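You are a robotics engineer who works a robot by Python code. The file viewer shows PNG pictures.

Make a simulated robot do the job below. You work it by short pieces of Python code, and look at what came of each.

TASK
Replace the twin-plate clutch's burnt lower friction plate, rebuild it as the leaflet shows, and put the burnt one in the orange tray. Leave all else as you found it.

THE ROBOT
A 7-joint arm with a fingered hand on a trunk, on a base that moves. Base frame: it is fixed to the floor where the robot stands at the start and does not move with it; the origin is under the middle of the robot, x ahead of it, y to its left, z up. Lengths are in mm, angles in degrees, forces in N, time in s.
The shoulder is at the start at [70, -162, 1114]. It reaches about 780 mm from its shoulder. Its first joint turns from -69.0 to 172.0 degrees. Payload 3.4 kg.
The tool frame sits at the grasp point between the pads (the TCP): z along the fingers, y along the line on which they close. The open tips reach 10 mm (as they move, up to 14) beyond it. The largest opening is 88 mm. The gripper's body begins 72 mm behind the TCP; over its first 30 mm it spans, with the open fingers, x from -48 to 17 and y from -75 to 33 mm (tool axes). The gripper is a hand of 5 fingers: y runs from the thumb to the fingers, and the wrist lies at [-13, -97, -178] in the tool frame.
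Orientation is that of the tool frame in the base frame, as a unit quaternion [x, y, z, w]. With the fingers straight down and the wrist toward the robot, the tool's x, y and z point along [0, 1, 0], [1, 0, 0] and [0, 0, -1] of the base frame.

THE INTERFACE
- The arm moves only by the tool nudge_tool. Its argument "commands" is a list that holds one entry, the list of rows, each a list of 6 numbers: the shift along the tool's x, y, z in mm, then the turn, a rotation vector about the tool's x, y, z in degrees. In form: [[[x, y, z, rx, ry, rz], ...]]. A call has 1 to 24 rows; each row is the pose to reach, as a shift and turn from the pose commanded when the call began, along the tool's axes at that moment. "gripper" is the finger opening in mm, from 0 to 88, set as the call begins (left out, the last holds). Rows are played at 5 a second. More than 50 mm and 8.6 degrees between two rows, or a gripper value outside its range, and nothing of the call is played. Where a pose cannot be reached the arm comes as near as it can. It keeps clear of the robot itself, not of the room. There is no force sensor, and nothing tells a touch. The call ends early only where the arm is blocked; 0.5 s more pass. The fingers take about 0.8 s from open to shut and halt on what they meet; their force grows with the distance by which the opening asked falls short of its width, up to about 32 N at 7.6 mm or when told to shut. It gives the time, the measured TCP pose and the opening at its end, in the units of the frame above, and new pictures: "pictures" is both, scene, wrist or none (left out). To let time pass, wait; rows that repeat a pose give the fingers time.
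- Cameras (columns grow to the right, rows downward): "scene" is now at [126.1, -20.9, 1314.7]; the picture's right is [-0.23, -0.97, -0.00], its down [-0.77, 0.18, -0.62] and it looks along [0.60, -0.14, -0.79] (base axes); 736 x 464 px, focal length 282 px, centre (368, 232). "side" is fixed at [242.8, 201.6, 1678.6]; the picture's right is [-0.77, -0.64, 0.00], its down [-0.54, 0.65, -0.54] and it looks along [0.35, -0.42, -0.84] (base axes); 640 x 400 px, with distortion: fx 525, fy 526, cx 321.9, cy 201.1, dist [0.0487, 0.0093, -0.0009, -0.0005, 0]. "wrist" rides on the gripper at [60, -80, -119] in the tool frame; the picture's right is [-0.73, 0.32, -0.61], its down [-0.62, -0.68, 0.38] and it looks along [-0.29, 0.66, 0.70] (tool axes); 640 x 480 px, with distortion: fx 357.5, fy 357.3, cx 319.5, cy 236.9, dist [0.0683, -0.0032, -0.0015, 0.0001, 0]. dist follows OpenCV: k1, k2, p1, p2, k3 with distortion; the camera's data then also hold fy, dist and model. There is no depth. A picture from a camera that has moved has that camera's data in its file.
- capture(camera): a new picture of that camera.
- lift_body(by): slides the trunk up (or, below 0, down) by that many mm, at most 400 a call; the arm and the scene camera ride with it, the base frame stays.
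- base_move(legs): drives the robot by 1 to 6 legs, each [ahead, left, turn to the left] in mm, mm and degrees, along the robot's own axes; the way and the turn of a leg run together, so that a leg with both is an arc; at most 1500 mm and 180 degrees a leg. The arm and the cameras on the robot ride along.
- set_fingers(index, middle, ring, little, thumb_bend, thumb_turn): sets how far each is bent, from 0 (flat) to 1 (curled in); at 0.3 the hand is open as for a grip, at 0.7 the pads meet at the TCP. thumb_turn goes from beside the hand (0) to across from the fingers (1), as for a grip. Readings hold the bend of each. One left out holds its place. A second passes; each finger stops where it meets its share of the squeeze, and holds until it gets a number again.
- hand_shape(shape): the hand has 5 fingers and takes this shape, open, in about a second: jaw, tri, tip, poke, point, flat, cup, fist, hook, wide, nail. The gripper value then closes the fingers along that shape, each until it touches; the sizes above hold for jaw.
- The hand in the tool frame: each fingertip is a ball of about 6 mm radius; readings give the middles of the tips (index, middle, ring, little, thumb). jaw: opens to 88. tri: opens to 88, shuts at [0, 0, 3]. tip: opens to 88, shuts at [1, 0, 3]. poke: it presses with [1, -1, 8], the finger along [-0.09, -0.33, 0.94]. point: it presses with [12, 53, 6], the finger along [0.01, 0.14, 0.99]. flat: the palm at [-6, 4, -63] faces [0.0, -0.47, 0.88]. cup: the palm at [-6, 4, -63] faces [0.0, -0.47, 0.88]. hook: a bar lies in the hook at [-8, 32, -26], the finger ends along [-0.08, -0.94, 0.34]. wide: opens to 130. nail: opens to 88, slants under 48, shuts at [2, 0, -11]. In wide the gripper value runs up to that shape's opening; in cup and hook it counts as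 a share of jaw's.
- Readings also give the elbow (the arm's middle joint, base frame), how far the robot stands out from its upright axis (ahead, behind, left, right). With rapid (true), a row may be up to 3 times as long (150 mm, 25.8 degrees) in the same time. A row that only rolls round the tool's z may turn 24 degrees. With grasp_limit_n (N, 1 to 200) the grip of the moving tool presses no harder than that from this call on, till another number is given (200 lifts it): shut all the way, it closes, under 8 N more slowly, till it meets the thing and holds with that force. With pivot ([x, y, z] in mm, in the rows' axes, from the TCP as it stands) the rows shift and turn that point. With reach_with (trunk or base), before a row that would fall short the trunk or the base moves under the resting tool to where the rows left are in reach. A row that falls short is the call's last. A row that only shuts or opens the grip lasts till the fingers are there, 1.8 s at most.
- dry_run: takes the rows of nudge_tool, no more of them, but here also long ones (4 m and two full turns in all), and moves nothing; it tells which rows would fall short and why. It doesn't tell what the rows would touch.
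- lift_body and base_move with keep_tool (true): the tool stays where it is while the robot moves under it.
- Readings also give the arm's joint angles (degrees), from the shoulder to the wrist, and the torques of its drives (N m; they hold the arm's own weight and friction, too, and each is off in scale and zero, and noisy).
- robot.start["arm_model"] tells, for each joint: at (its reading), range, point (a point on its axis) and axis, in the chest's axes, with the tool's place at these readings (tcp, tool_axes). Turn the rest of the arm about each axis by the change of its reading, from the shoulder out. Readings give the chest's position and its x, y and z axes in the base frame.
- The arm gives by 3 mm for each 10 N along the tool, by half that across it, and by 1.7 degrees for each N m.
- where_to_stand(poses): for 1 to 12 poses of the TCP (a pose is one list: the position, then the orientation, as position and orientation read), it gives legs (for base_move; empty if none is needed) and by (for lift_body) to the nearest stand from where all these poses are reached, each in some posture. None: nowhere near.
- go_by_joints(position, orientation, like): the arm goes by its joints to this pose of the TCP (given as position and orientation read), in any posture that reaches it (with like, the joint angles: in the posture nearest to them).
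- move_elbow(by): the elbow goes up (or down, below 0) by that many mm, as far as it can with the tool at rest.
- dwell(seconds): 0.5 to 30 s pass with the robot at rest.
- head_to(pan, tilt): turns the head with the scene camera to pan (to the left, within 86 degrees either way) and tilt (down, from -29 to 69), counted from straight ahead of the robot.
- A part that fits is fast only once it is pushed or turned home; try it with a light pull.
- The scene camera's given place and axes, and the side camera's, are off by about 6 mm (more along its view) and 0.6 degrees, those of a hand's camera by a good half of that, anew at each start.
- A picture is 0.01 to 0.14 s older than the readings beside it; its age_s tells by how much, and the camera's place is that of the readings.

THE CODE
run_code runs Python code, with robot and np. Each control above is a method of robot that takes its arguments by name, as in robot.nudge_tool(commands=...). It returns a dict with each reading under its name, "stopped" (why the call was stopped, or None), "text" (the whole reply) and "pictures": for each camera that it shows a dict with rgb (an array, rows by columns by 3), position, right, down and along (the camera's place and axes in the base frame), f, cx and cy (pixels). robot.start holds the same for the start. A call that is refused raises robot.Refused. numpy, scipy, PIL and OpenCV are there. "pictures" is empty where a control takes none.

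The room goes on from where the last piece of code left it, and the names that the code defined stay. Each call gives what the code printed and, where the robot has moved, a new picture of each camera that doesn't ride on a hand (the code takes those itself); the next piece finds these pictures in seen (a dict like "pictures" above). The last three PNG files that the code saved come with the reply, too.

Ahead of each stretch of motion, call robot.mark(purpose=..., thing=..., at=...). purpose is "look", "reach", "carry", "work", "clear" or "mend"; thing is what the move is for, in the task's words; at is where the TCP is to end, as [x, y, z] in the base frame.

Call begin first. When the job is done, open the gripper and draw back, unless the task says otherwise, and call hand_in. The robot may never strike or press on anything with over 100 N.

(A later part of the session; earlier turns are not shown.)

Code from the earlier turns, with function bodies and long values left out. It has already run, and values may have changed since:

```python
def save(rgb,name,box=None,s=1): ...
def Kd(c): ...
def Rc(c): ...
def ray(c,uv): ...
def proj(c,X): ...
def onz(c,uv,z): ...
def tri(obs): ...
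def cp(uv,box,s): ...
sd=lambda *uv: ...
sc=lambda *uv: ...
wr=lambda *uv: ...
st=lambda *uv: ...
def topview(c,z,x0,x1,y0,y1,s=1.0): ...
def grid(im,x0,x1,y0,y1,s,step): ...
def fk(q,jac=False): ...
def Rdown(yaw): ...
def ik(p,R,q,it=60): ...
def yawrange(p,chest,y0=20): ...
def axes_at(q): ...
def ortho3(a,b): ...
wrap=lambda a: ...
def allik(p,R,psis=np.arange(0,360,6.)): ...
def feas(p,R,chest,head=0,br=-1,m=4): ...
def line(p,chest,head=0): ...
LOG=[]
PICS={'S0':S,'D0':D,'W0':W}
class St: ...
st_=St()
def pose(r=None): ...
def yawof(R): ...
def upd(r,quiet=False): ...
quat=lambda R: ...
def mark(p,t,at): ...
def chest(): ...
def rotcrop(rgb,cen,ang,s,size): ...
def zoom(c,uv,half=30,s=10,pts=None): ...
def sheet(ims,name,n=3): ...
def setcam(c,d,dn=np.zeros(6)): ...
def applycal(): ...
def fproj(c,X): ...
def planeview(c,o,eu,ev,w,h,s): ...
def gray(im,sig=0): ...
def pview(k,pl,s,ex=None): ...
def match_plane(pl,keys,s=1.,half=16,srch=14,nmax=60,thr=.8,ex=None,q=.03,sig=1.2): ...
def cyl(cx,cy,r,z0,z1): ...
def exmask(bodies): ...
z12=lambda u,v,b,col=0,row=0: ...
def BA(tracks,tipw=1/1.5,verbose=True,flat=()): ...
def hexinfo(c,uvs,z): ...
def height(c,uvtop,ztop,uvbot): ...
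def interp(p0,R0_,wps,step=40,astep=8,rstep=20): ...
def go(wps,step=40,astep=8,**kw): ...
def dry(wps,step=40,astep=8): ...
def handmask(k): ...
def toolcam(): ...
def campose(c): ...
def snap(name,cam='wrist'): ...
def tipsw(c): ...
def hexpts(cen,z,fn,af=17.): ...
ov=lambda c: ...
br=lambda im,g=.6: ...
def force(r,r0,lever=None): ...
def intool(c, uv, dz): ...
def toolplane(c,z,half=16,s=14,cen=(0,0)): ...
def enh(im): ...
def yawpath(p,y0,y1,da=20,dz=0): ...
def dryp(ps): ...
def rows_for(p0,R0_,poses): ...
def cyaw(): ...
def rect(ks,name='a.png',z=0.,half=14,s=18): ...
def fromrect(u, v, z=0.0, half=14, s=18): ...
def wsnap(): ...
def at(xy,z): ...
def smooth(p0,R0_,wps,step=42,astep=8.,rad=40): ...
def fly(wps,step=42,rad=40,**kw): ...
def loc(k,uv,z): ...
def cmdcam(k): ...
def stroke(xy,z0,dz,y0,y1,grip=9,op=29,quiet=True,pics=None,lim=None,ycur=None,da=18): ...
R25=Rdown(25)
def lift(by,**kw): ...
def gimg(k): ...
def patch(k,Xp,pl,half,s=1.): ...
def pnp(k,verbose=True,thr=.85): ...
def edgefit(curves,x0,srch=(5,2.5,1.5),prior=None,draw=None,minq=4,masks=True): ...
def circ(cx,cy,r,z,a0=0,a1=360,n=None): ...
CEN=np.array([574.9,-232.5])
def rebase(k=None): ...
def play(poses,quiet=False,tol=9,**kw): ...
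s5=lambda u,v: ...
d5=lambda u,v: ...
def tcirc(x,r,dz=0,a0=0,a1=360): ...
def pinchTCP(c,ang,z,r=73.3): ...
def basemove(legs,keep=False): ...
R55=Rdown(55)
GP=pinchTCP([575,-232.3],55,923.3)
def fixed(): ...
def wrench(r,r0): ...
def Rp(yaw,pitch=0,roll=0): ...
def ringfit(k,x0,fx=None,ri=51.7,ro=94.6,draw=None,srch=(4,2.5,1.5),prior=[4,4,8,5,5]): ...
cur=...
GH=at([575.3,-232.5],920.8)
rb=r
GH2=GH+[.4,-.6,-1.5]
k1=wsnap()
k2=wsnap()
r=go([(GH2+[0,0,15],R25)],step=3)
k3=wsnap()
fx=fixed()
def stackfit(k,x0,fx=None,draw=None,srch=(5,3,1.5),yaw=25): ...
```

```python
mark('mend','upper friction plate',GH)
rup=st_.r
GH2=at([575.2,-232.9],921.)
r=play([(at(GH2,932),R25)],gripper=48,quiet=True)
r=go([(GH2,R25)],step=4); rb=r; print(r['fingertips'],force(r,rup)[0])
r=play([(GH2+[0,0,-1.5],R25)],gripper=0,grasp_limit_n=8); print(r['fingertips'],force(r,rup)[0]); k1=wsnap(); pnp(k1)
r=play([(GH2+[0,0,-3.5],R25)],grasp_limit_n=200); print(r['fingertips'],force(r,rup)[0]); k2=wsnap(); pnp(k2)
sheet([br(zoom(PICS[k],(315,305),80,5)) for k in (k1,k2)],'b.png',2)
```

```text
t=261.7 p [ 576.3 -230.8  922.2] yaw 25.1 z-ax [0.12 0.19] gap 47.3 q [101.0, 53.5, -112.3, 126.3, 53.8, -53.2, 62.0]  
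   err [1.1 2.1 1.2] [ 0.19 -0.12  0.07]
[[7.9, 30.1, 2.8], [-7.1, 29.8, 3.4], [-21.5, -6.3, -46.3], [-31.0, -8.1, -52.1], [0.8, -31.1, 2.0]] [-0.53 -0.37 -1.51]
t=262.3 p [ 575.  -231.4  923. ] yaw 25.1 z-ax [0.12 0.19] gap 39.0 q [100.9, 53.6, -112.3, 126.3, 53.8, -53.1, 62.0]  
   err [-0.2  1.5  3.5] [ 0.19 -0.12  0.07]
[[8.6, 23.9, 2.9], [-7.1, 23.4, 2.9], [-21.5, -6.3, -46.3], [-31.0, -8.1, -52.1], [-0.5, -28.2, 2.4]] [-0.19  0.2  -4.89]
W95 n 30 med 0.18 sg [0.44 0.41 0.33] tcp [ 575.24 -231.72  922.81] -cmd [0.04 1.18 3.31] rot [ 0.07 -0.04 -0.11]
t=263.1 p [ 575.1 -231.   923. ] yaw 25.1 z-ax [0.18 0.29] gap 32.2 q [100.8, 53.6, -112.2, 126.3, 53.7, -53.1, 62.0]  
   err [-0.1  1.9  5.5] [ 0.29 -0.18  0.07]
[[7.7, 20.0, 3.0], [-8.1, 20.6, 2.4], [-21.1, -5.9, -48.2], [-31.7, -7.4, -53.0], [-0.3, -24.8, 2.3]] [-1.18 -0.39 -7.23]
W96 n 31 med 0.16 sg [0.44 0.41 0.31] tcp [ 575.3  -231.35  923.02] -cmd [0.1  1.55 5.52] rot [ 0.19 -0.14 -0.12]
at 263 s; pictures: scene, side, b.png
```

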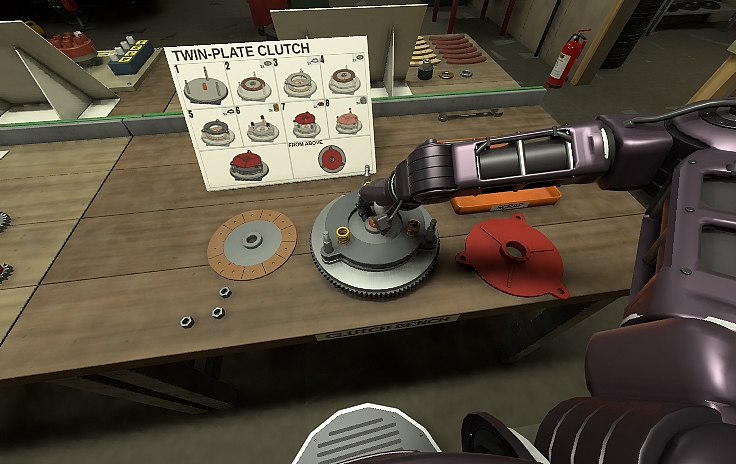

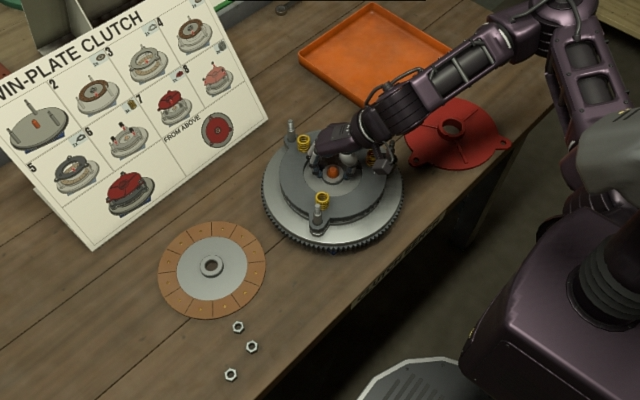

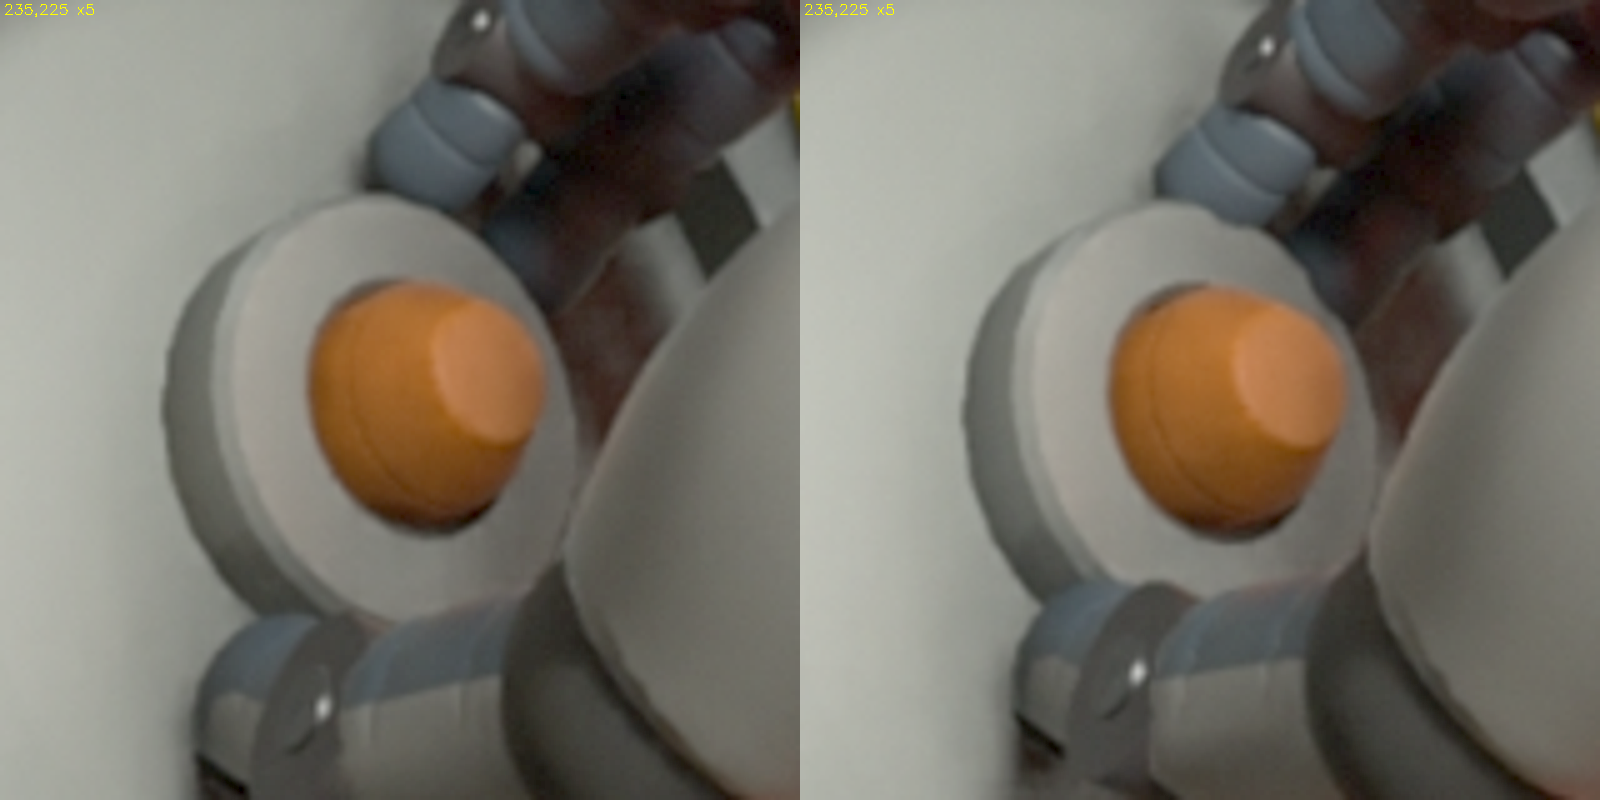

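```python
ks=[]
for z in (925,929,933,937):
    r=play([(at(GH2,z),R25)],quiet=True,tol=25); k=wsnap(); ks.append(k); p,_=pnp(k,False)
    print(z,'tcp',p,'F',force(r,rup)[0],'gap',r['finger_gap'],np.array(r['fingertips'])[[0,1,4]].tolist())
    if r['finger_gap']<24 or p[2]>926: break
sheet([br(zoom(PICS[k],(315,305),70,4)) for k in [k2]+ks],'b.png',3)
```

```text
925 tcp [ 577.17 -235.75  923.26] F [-1.38  2.46  3.59] gap 21.9 [[10.6, 20.2, 3.3], [-12.2, 16.5, 1.7], [-0.1, -22.4, 2.6]]
at 264 s; pictures: scene, side, b.png
```

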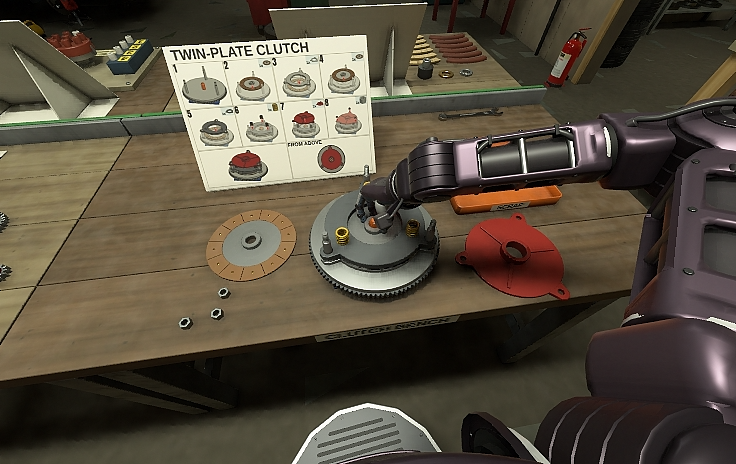

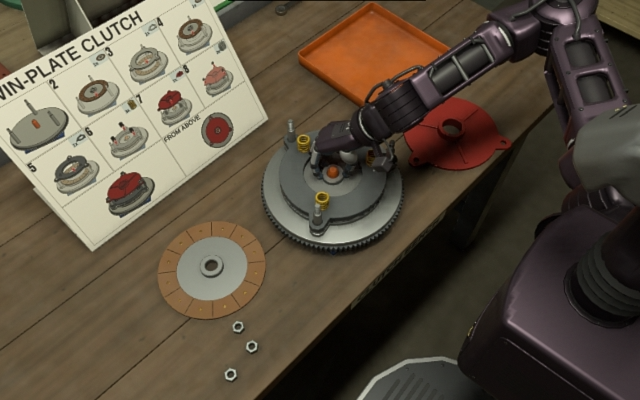

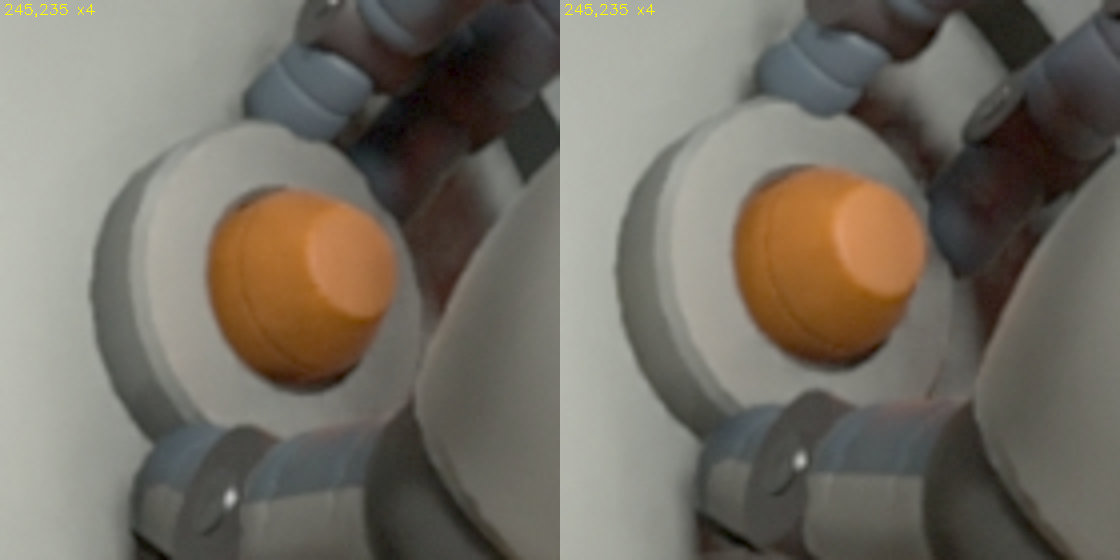

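```python
for z in (928,931,934,937,940):
    r=play([(at(GH2+[-.8,1.5,0],z),R25)],quiet=True,tol=25); k=wsnap(); ks.append(k); p,_=pnp(k,False)
    print(z,'tcp',p,'F',force(r,rup)[0],'gap',r['finger_gap'],np.array(r['fingertips'])[[0,1,4]].tolist())
    if r['finger_gap']<16 or p[2]>926: break
sheet([br(zoom(PICS[k],(315,305),70,4)) for k in ks],'b.png',3)
```

```text
928 tcp [ 580.23 -233.49  930.65] F [-12.95   3.98  -1.41] gap 17.3 [[4.1, 6.1, 0.6], [-7.3, 7.2, -0.4], [-5.0, 2.9, -6.2]]
at 265 s; pictures: scene, side, b.png
```

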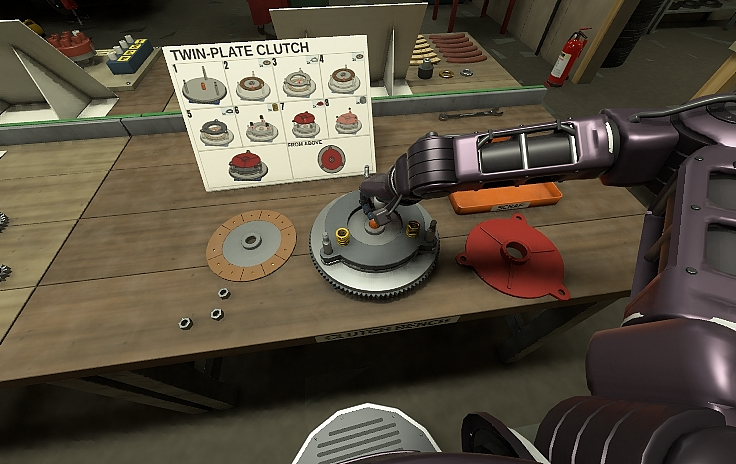

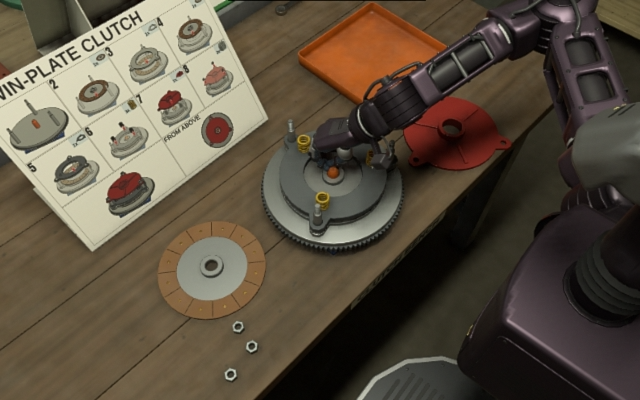

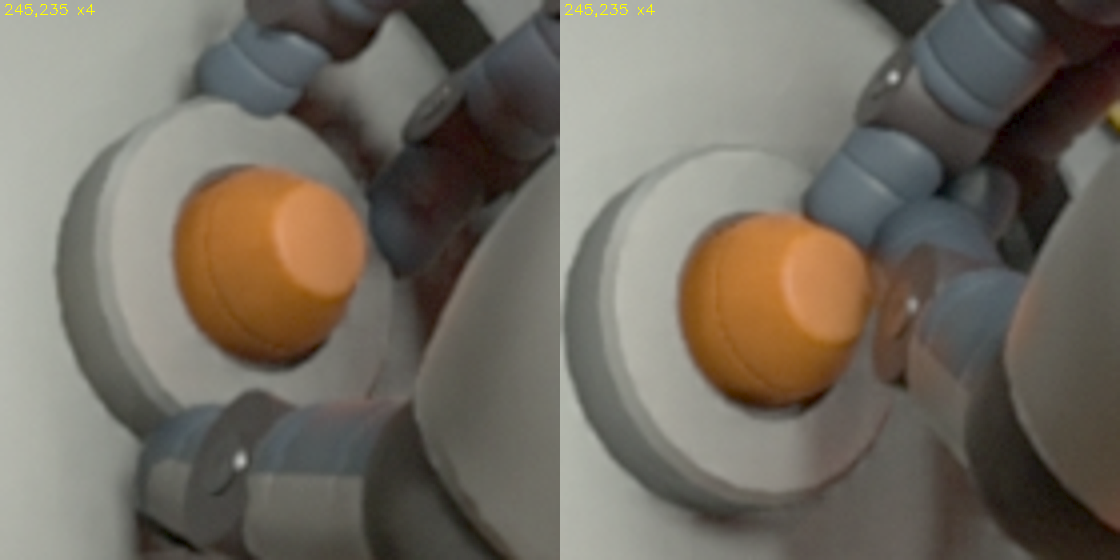

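```python
mark('mend','upper friction plate',at(CEN,950))
r=play([(at(CEN,938),R25),(at(CEN,948),R25)],tol=25)
r=play([st_.cmd],gripper=60); k=wsnap(); pnp(k); print(r['fingertips'],force(r,rup)[0]); fx=fixed()
print(stackfit(k,[575,-232.5,925,0,0],fx))
sheet([br(zoom(PICS[fx[0]],(375,225),60,7)),br(zoom(PICS[fx[1]],(335,165),60,7))],'c.png',2)
save(br(PICS[k]['rgb'],.7),'b.png',(230,150,480,440),4)
```

```text
t=265.5 p [ 574.8 -232.1  948.2] yaw 24.9 z-ax [-0.16 -0.03] gap 2.4 q [104.3, 54.2, -110.5, 127.2, 59.4, -55.2, 59.7]  
   err [-0.1  0.4  0.2] [-0.04  0.16 -0.09]
t=266.5 p [ 574.9 -232.2  948.3] yaw 24.9 z-ax [-0.16 -0.03] gap 59.4 q [104.3, 54.2, -110.5, 127.2, 59.4, -55.2, 59.6]  
   err [0.  0.3 0.3] [-0.04  0.16 -0.09]
W99 n 38 med 0.14 sg [0.43 0.35 0.25] tcp [ 574.53 -232.07  948.06] -cmd [-0.37  0.43  0.06] rot [ 0.01  0.11 -0.1 ]
[[7.2, 36.0, 3.0], [-6.8, 36.3, 3.3], [-21.5, -6.3, -46.8], [-30.5, -6.6, -51.9], [0.0, -36.7, 2.3]] [-0.39  0.14  0.54]
(array([ 574.7 , -232.31,  924.59,    0.34,   -0.06]), '28:0.10 11:0.07 3:0.22 16:0.10 16:0.23')
at 267 s; pictures: scene, side, c.png, b.png
```

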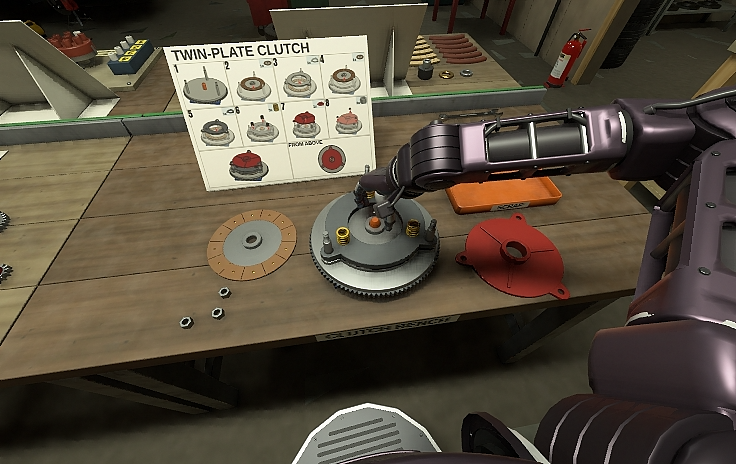

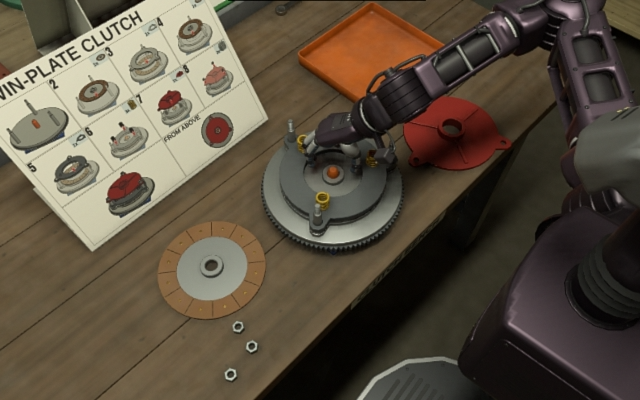

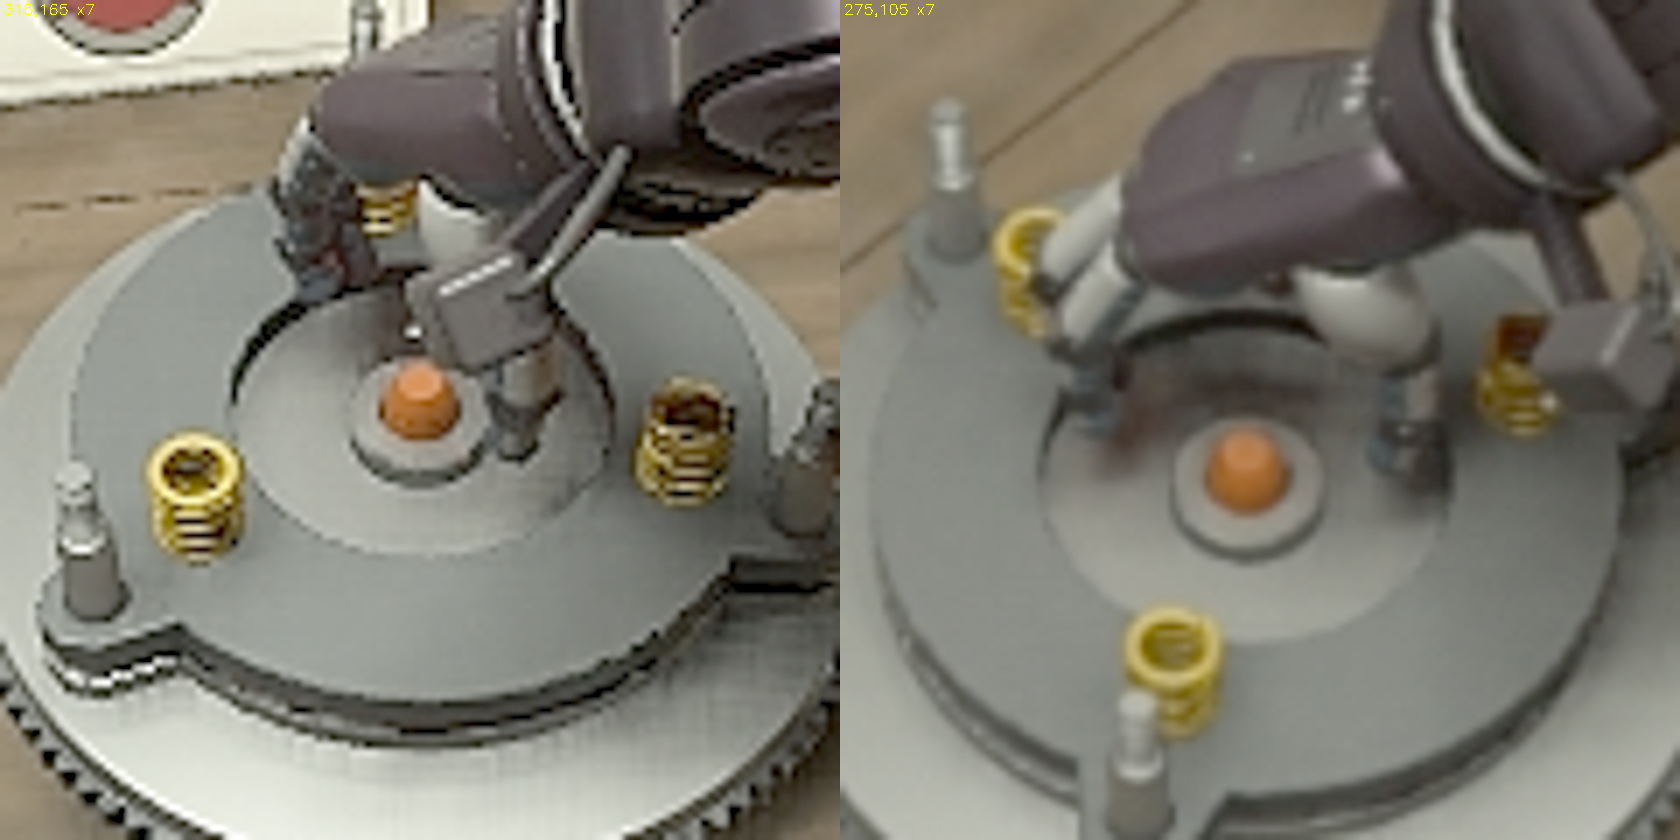

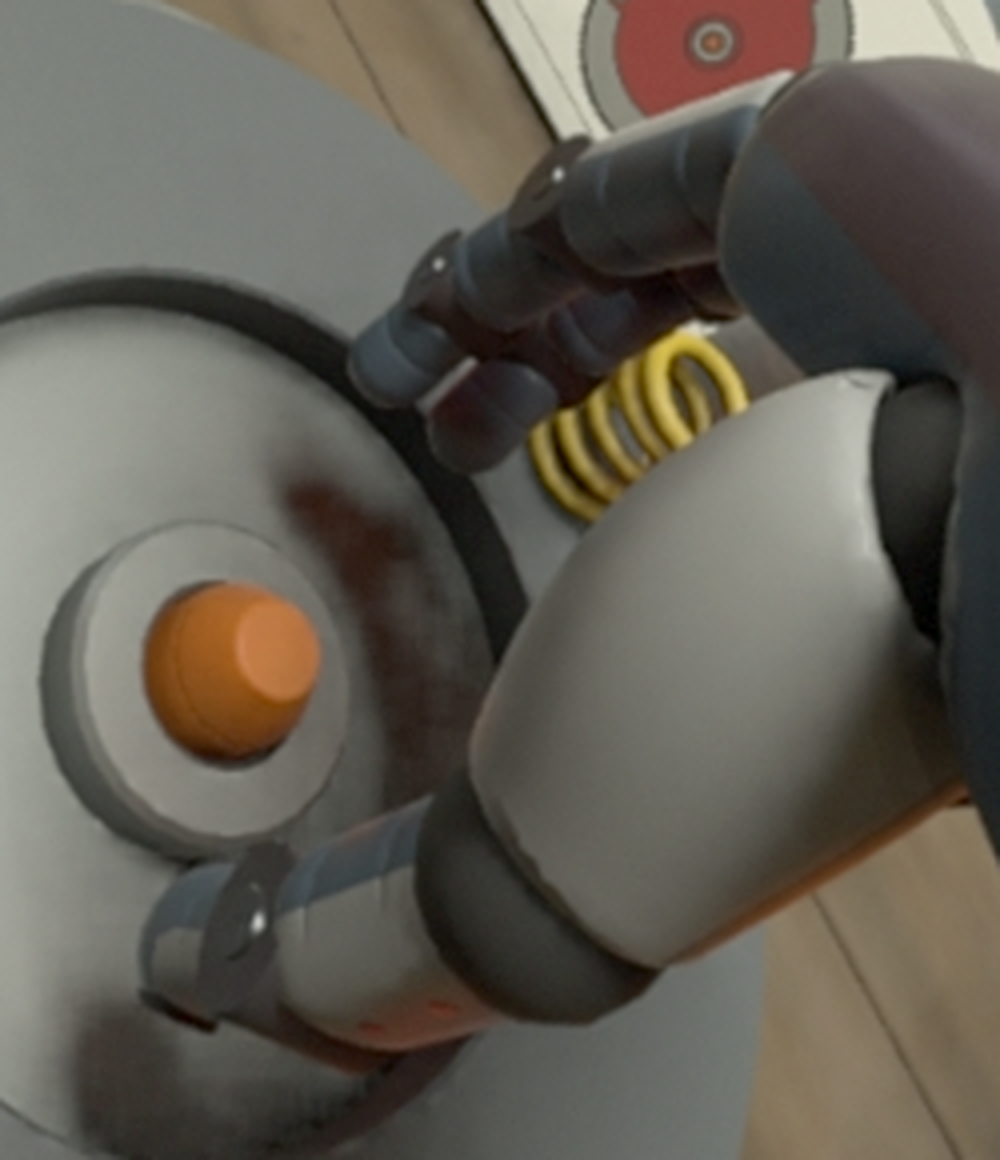

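```python
sheet([br(zoom(PICS['W91'],(85,175),70,6),.6),br(zoom(PICS['W79'],(75,150),70,6),.6)],'a.png',2)
sheet([br(zoom(PICS['W18'],(200,340),130,3),.5),br(zoom(PICS['W0'],(150,130),65,6),.5)],'b.png',2)
cur=[]
for kk in ('W78','W79','W91','W99','W94'):
    cur+=[(kk,lambda x:circ(x[0],x[1],x[2],x[3],30,200)),(kk,lambda x:circ(x[0],x[1],x[2],x[4],-10,75))]
for kk in ('W84','W85','W88'):
    cur+=[(kk,lambda x:circ(x[0],x[1],x[2],x[3],75,200)),(kk,lambda x:circ(x[0],x[1],x[2],x[4],72,105))]
print(edgefit(cur,[574.8,-232.4,51.7,925,914],srch=(3,2,1.2),draw=('c.png',500)))
```

```text
(array([ 575.96, -232.59,   52.43,  923.21,  912.85]), '29:0.44 8:0.20 27:0.16 7:0.20 21:0.38 7:0.48 27:0.23 8:0.22 28:0.35 8:0.36 9:0.73 6:0.19 13:0.34 5:0.62 14:0.37 0')
at 267 s; pictures: a.png, b.png, c.png
```

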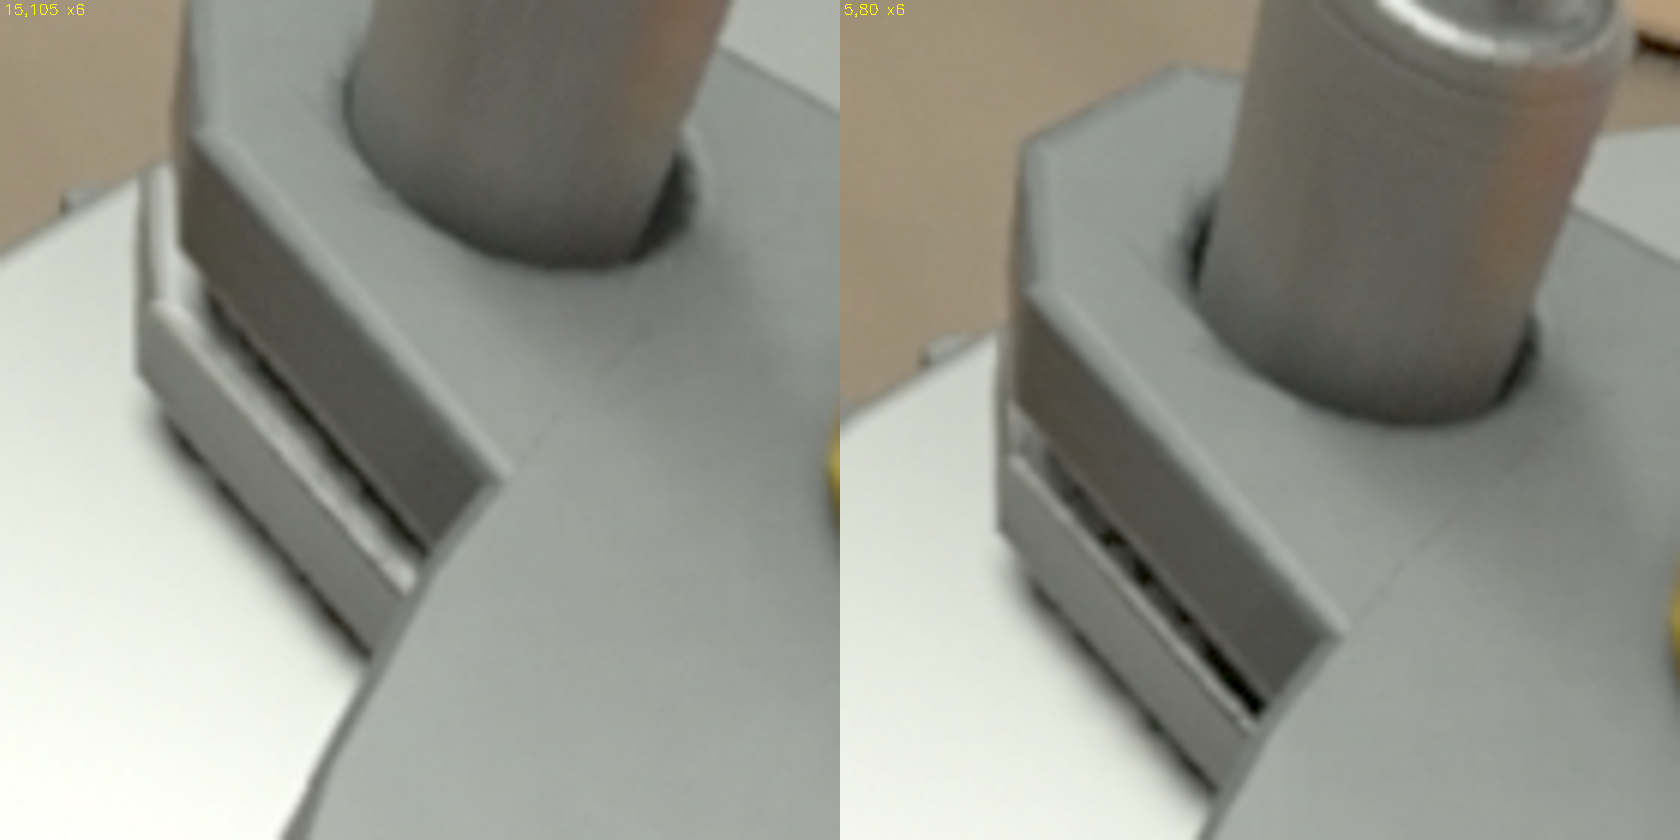

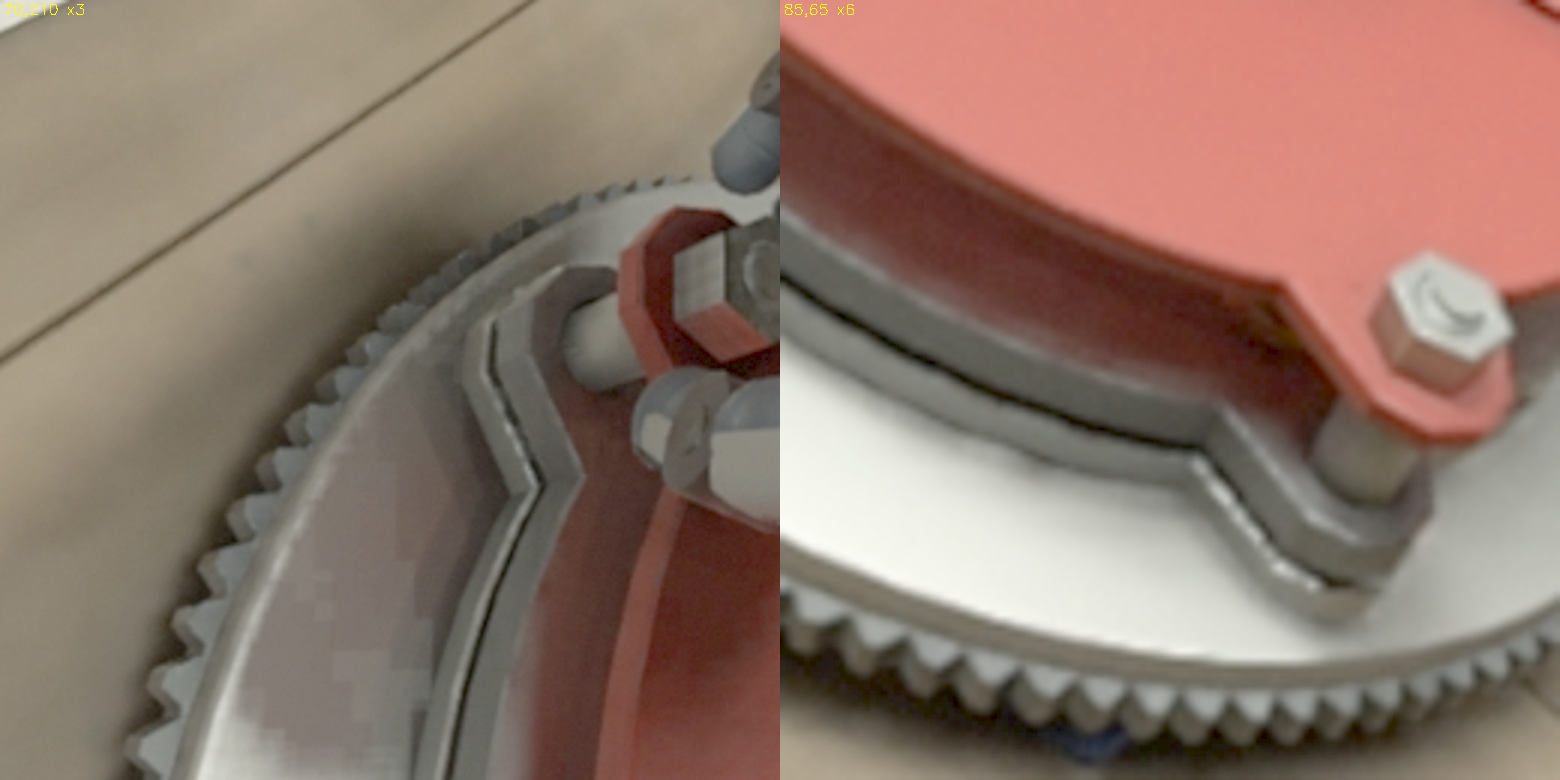

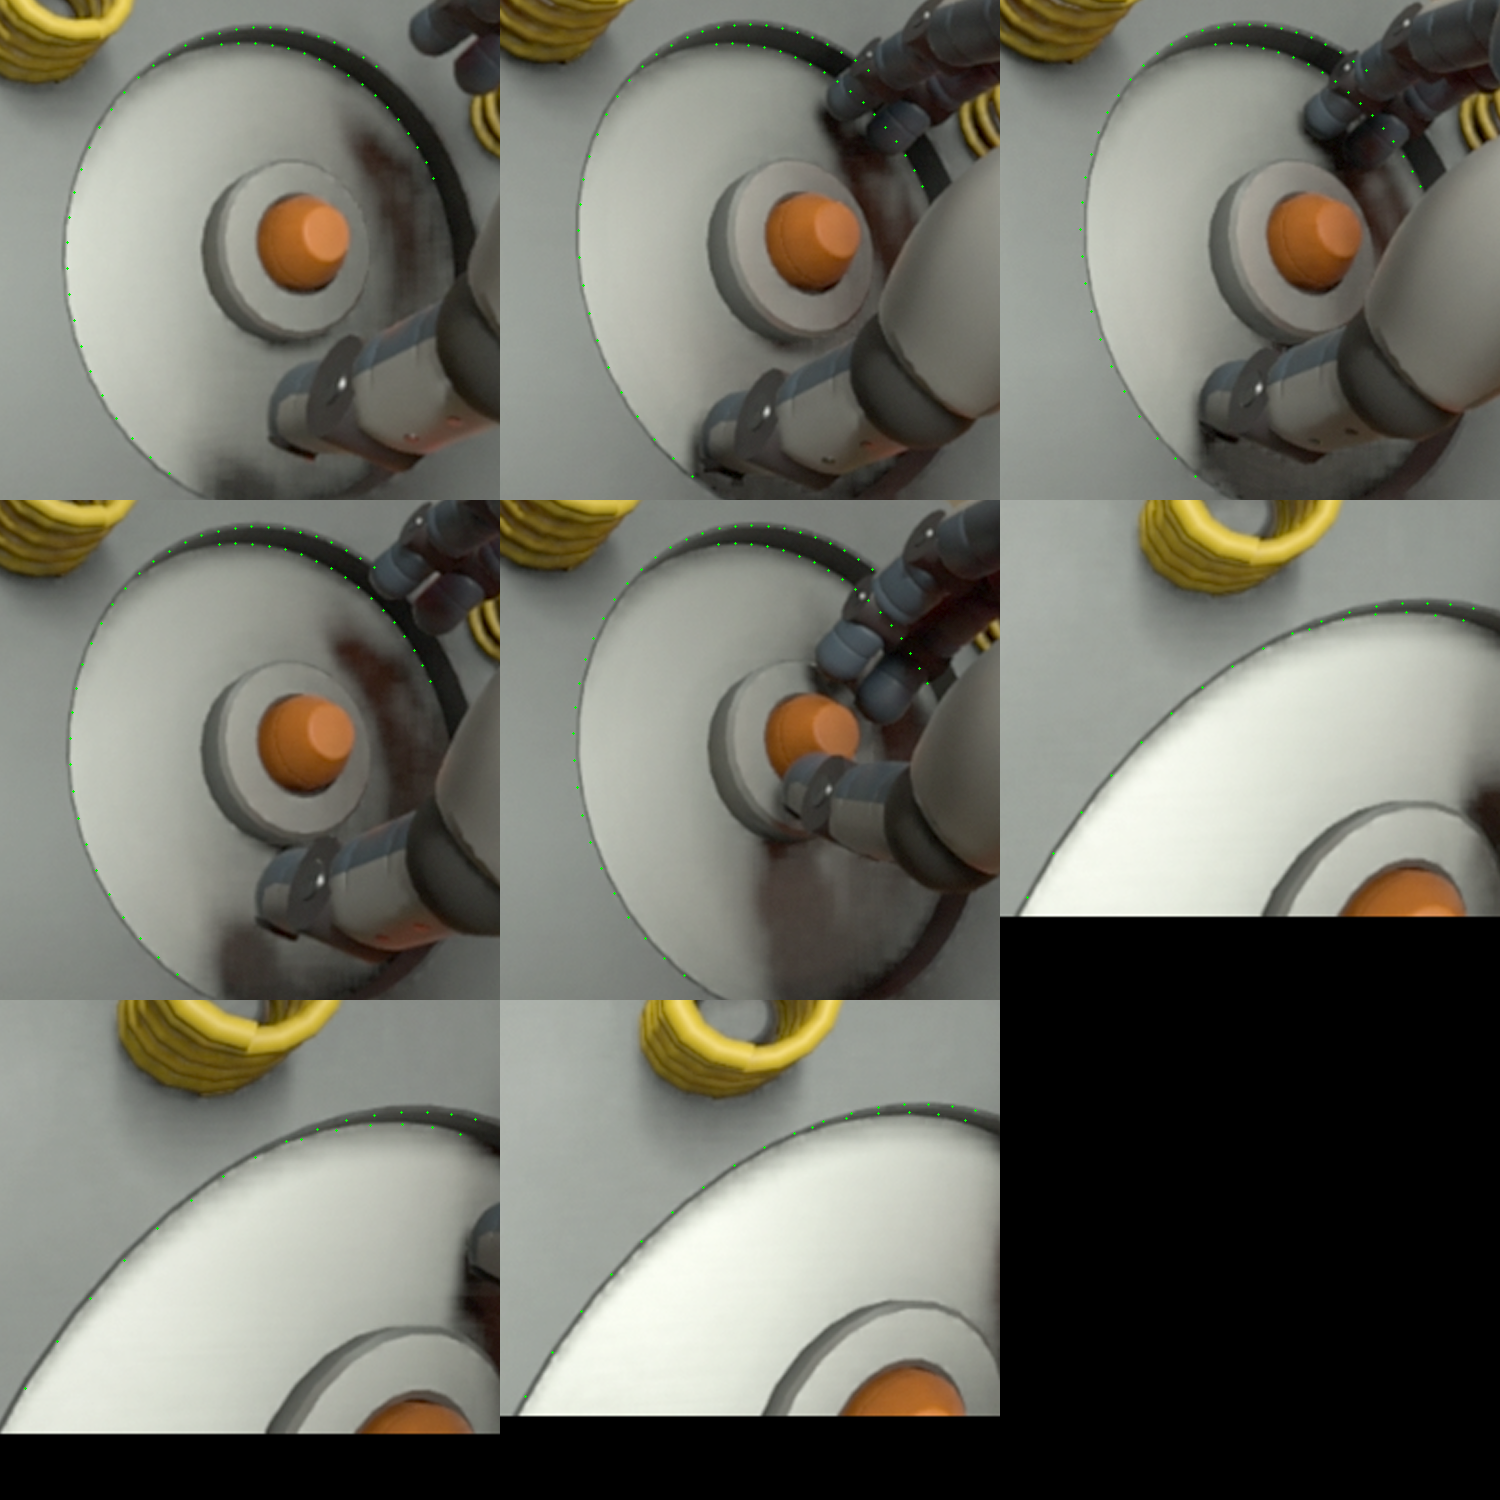

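```python
GI=at([574.8,-232.4],921.5)
mark('mend','pressure plate',GI)
r=go([(GI+[0,0,8],R25),(GI,R25,4)],step=20); rb=r; print(r['fingertips'],force(r,rup)[0])
r=upd(robot.set_fingers(index=.17,middle=.17,thumb_bend=.10)); print(r['fingertips'],r['bend'],force(r,rup)[0]); k2=wsnap(); pnp(k2)
ks=[k2]
for z in (926,929,932,935,938):
    r=play([(at(GI,z),R25)],quiet=True,tol=25); k=wsnap(); ks.append(k); p,_=pnp(k,False)
    print(z,'tcp',p,'F',force(r,rup)[0],r['bend'],np.array(r['fingertips'])[[0,1,4]].tolist())
    if p[2]>925.5: break
sheet([br(PICS[k]['rgb'],.8) for k in (ks[0],ks[-1])],'b.png',2)
```

```text
t=267.6 p [ 574.6 -231.5  922.6] yaw 24.9 z-ax [ 0.1  -0.06] gap 59.4 q [100.1, 53.7, -111.1, 126.8, 53.7, -54.1, 62.0]  
   err [-0.2  0.9  1.1] [-0.06 -0.1  -0.09]
[[7.2, 36.0, 3.0], [-6.8, 36.3, 3.3], [-21.5, -6.3, -46.8], [-30.5, -6.6, -51.9], [0.0, -36.7, 2.3]] [-1.39  0.44 -1.09]
t=268.7 p [ 569.8 -230.7  923.6] yaw 24.8 z-ax [0.06 0.1 ] gap 76.7 q [100.0, 53.7, -111.1, 127.2, 53.4, -54.4, 62.5]  
[[5.3, 48.5, 2.3], [-6.3, 47.3, 3.3], [-21.5, -6.3, -46.8], [-30.5, -6.6, -51.9], [-4.4, -43.6, 3.0]] [0.33, 0.33, 0.95, 0.96, 0.32, 1.0] [ 4.1  -0.07  0.35]
W100 n 30 med 0.14 sg [0.45 0.42 0.33] tcp [ 570.86 -231.42  923.03] -cmd [-3.94  0.98  1.53] rot [ 0.04  0.01 -0.29]
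926 tcp [ 570.93 -231.05  923.02] F [5.82 0.37 6.45] [0.33, 0.32, 0.95, 0.96, 0.32, 1.0] [[5.0, 48.8, 1.3], [-6.2, 47.2, 4.0], [-4.1, -41.9, 2.5]]
929 tcp [ 571.05 -230.99  925.36] F [ 4.56 -1.12  6.97] [0.33, 0.32, 0.95, 0.96, 0.32, 1.0] [[5.0, 48.8, 1.3], [-5.3, 47.9, 4.4], [-4.1, -41.9, 2.5]]
932 tcp [ 571.28 -231.4   927.17] F [ 3.25 -2.13  9.71] [0.33, 0.31, 0.95, 0.96, 0.32, 1.0] [[4.2, 49.0, 0.9], [-5.6, 47.8, 3.3], [-4.1, -41.9, 2.5]]
at 270 s; pictures: scene, side, b.png
```

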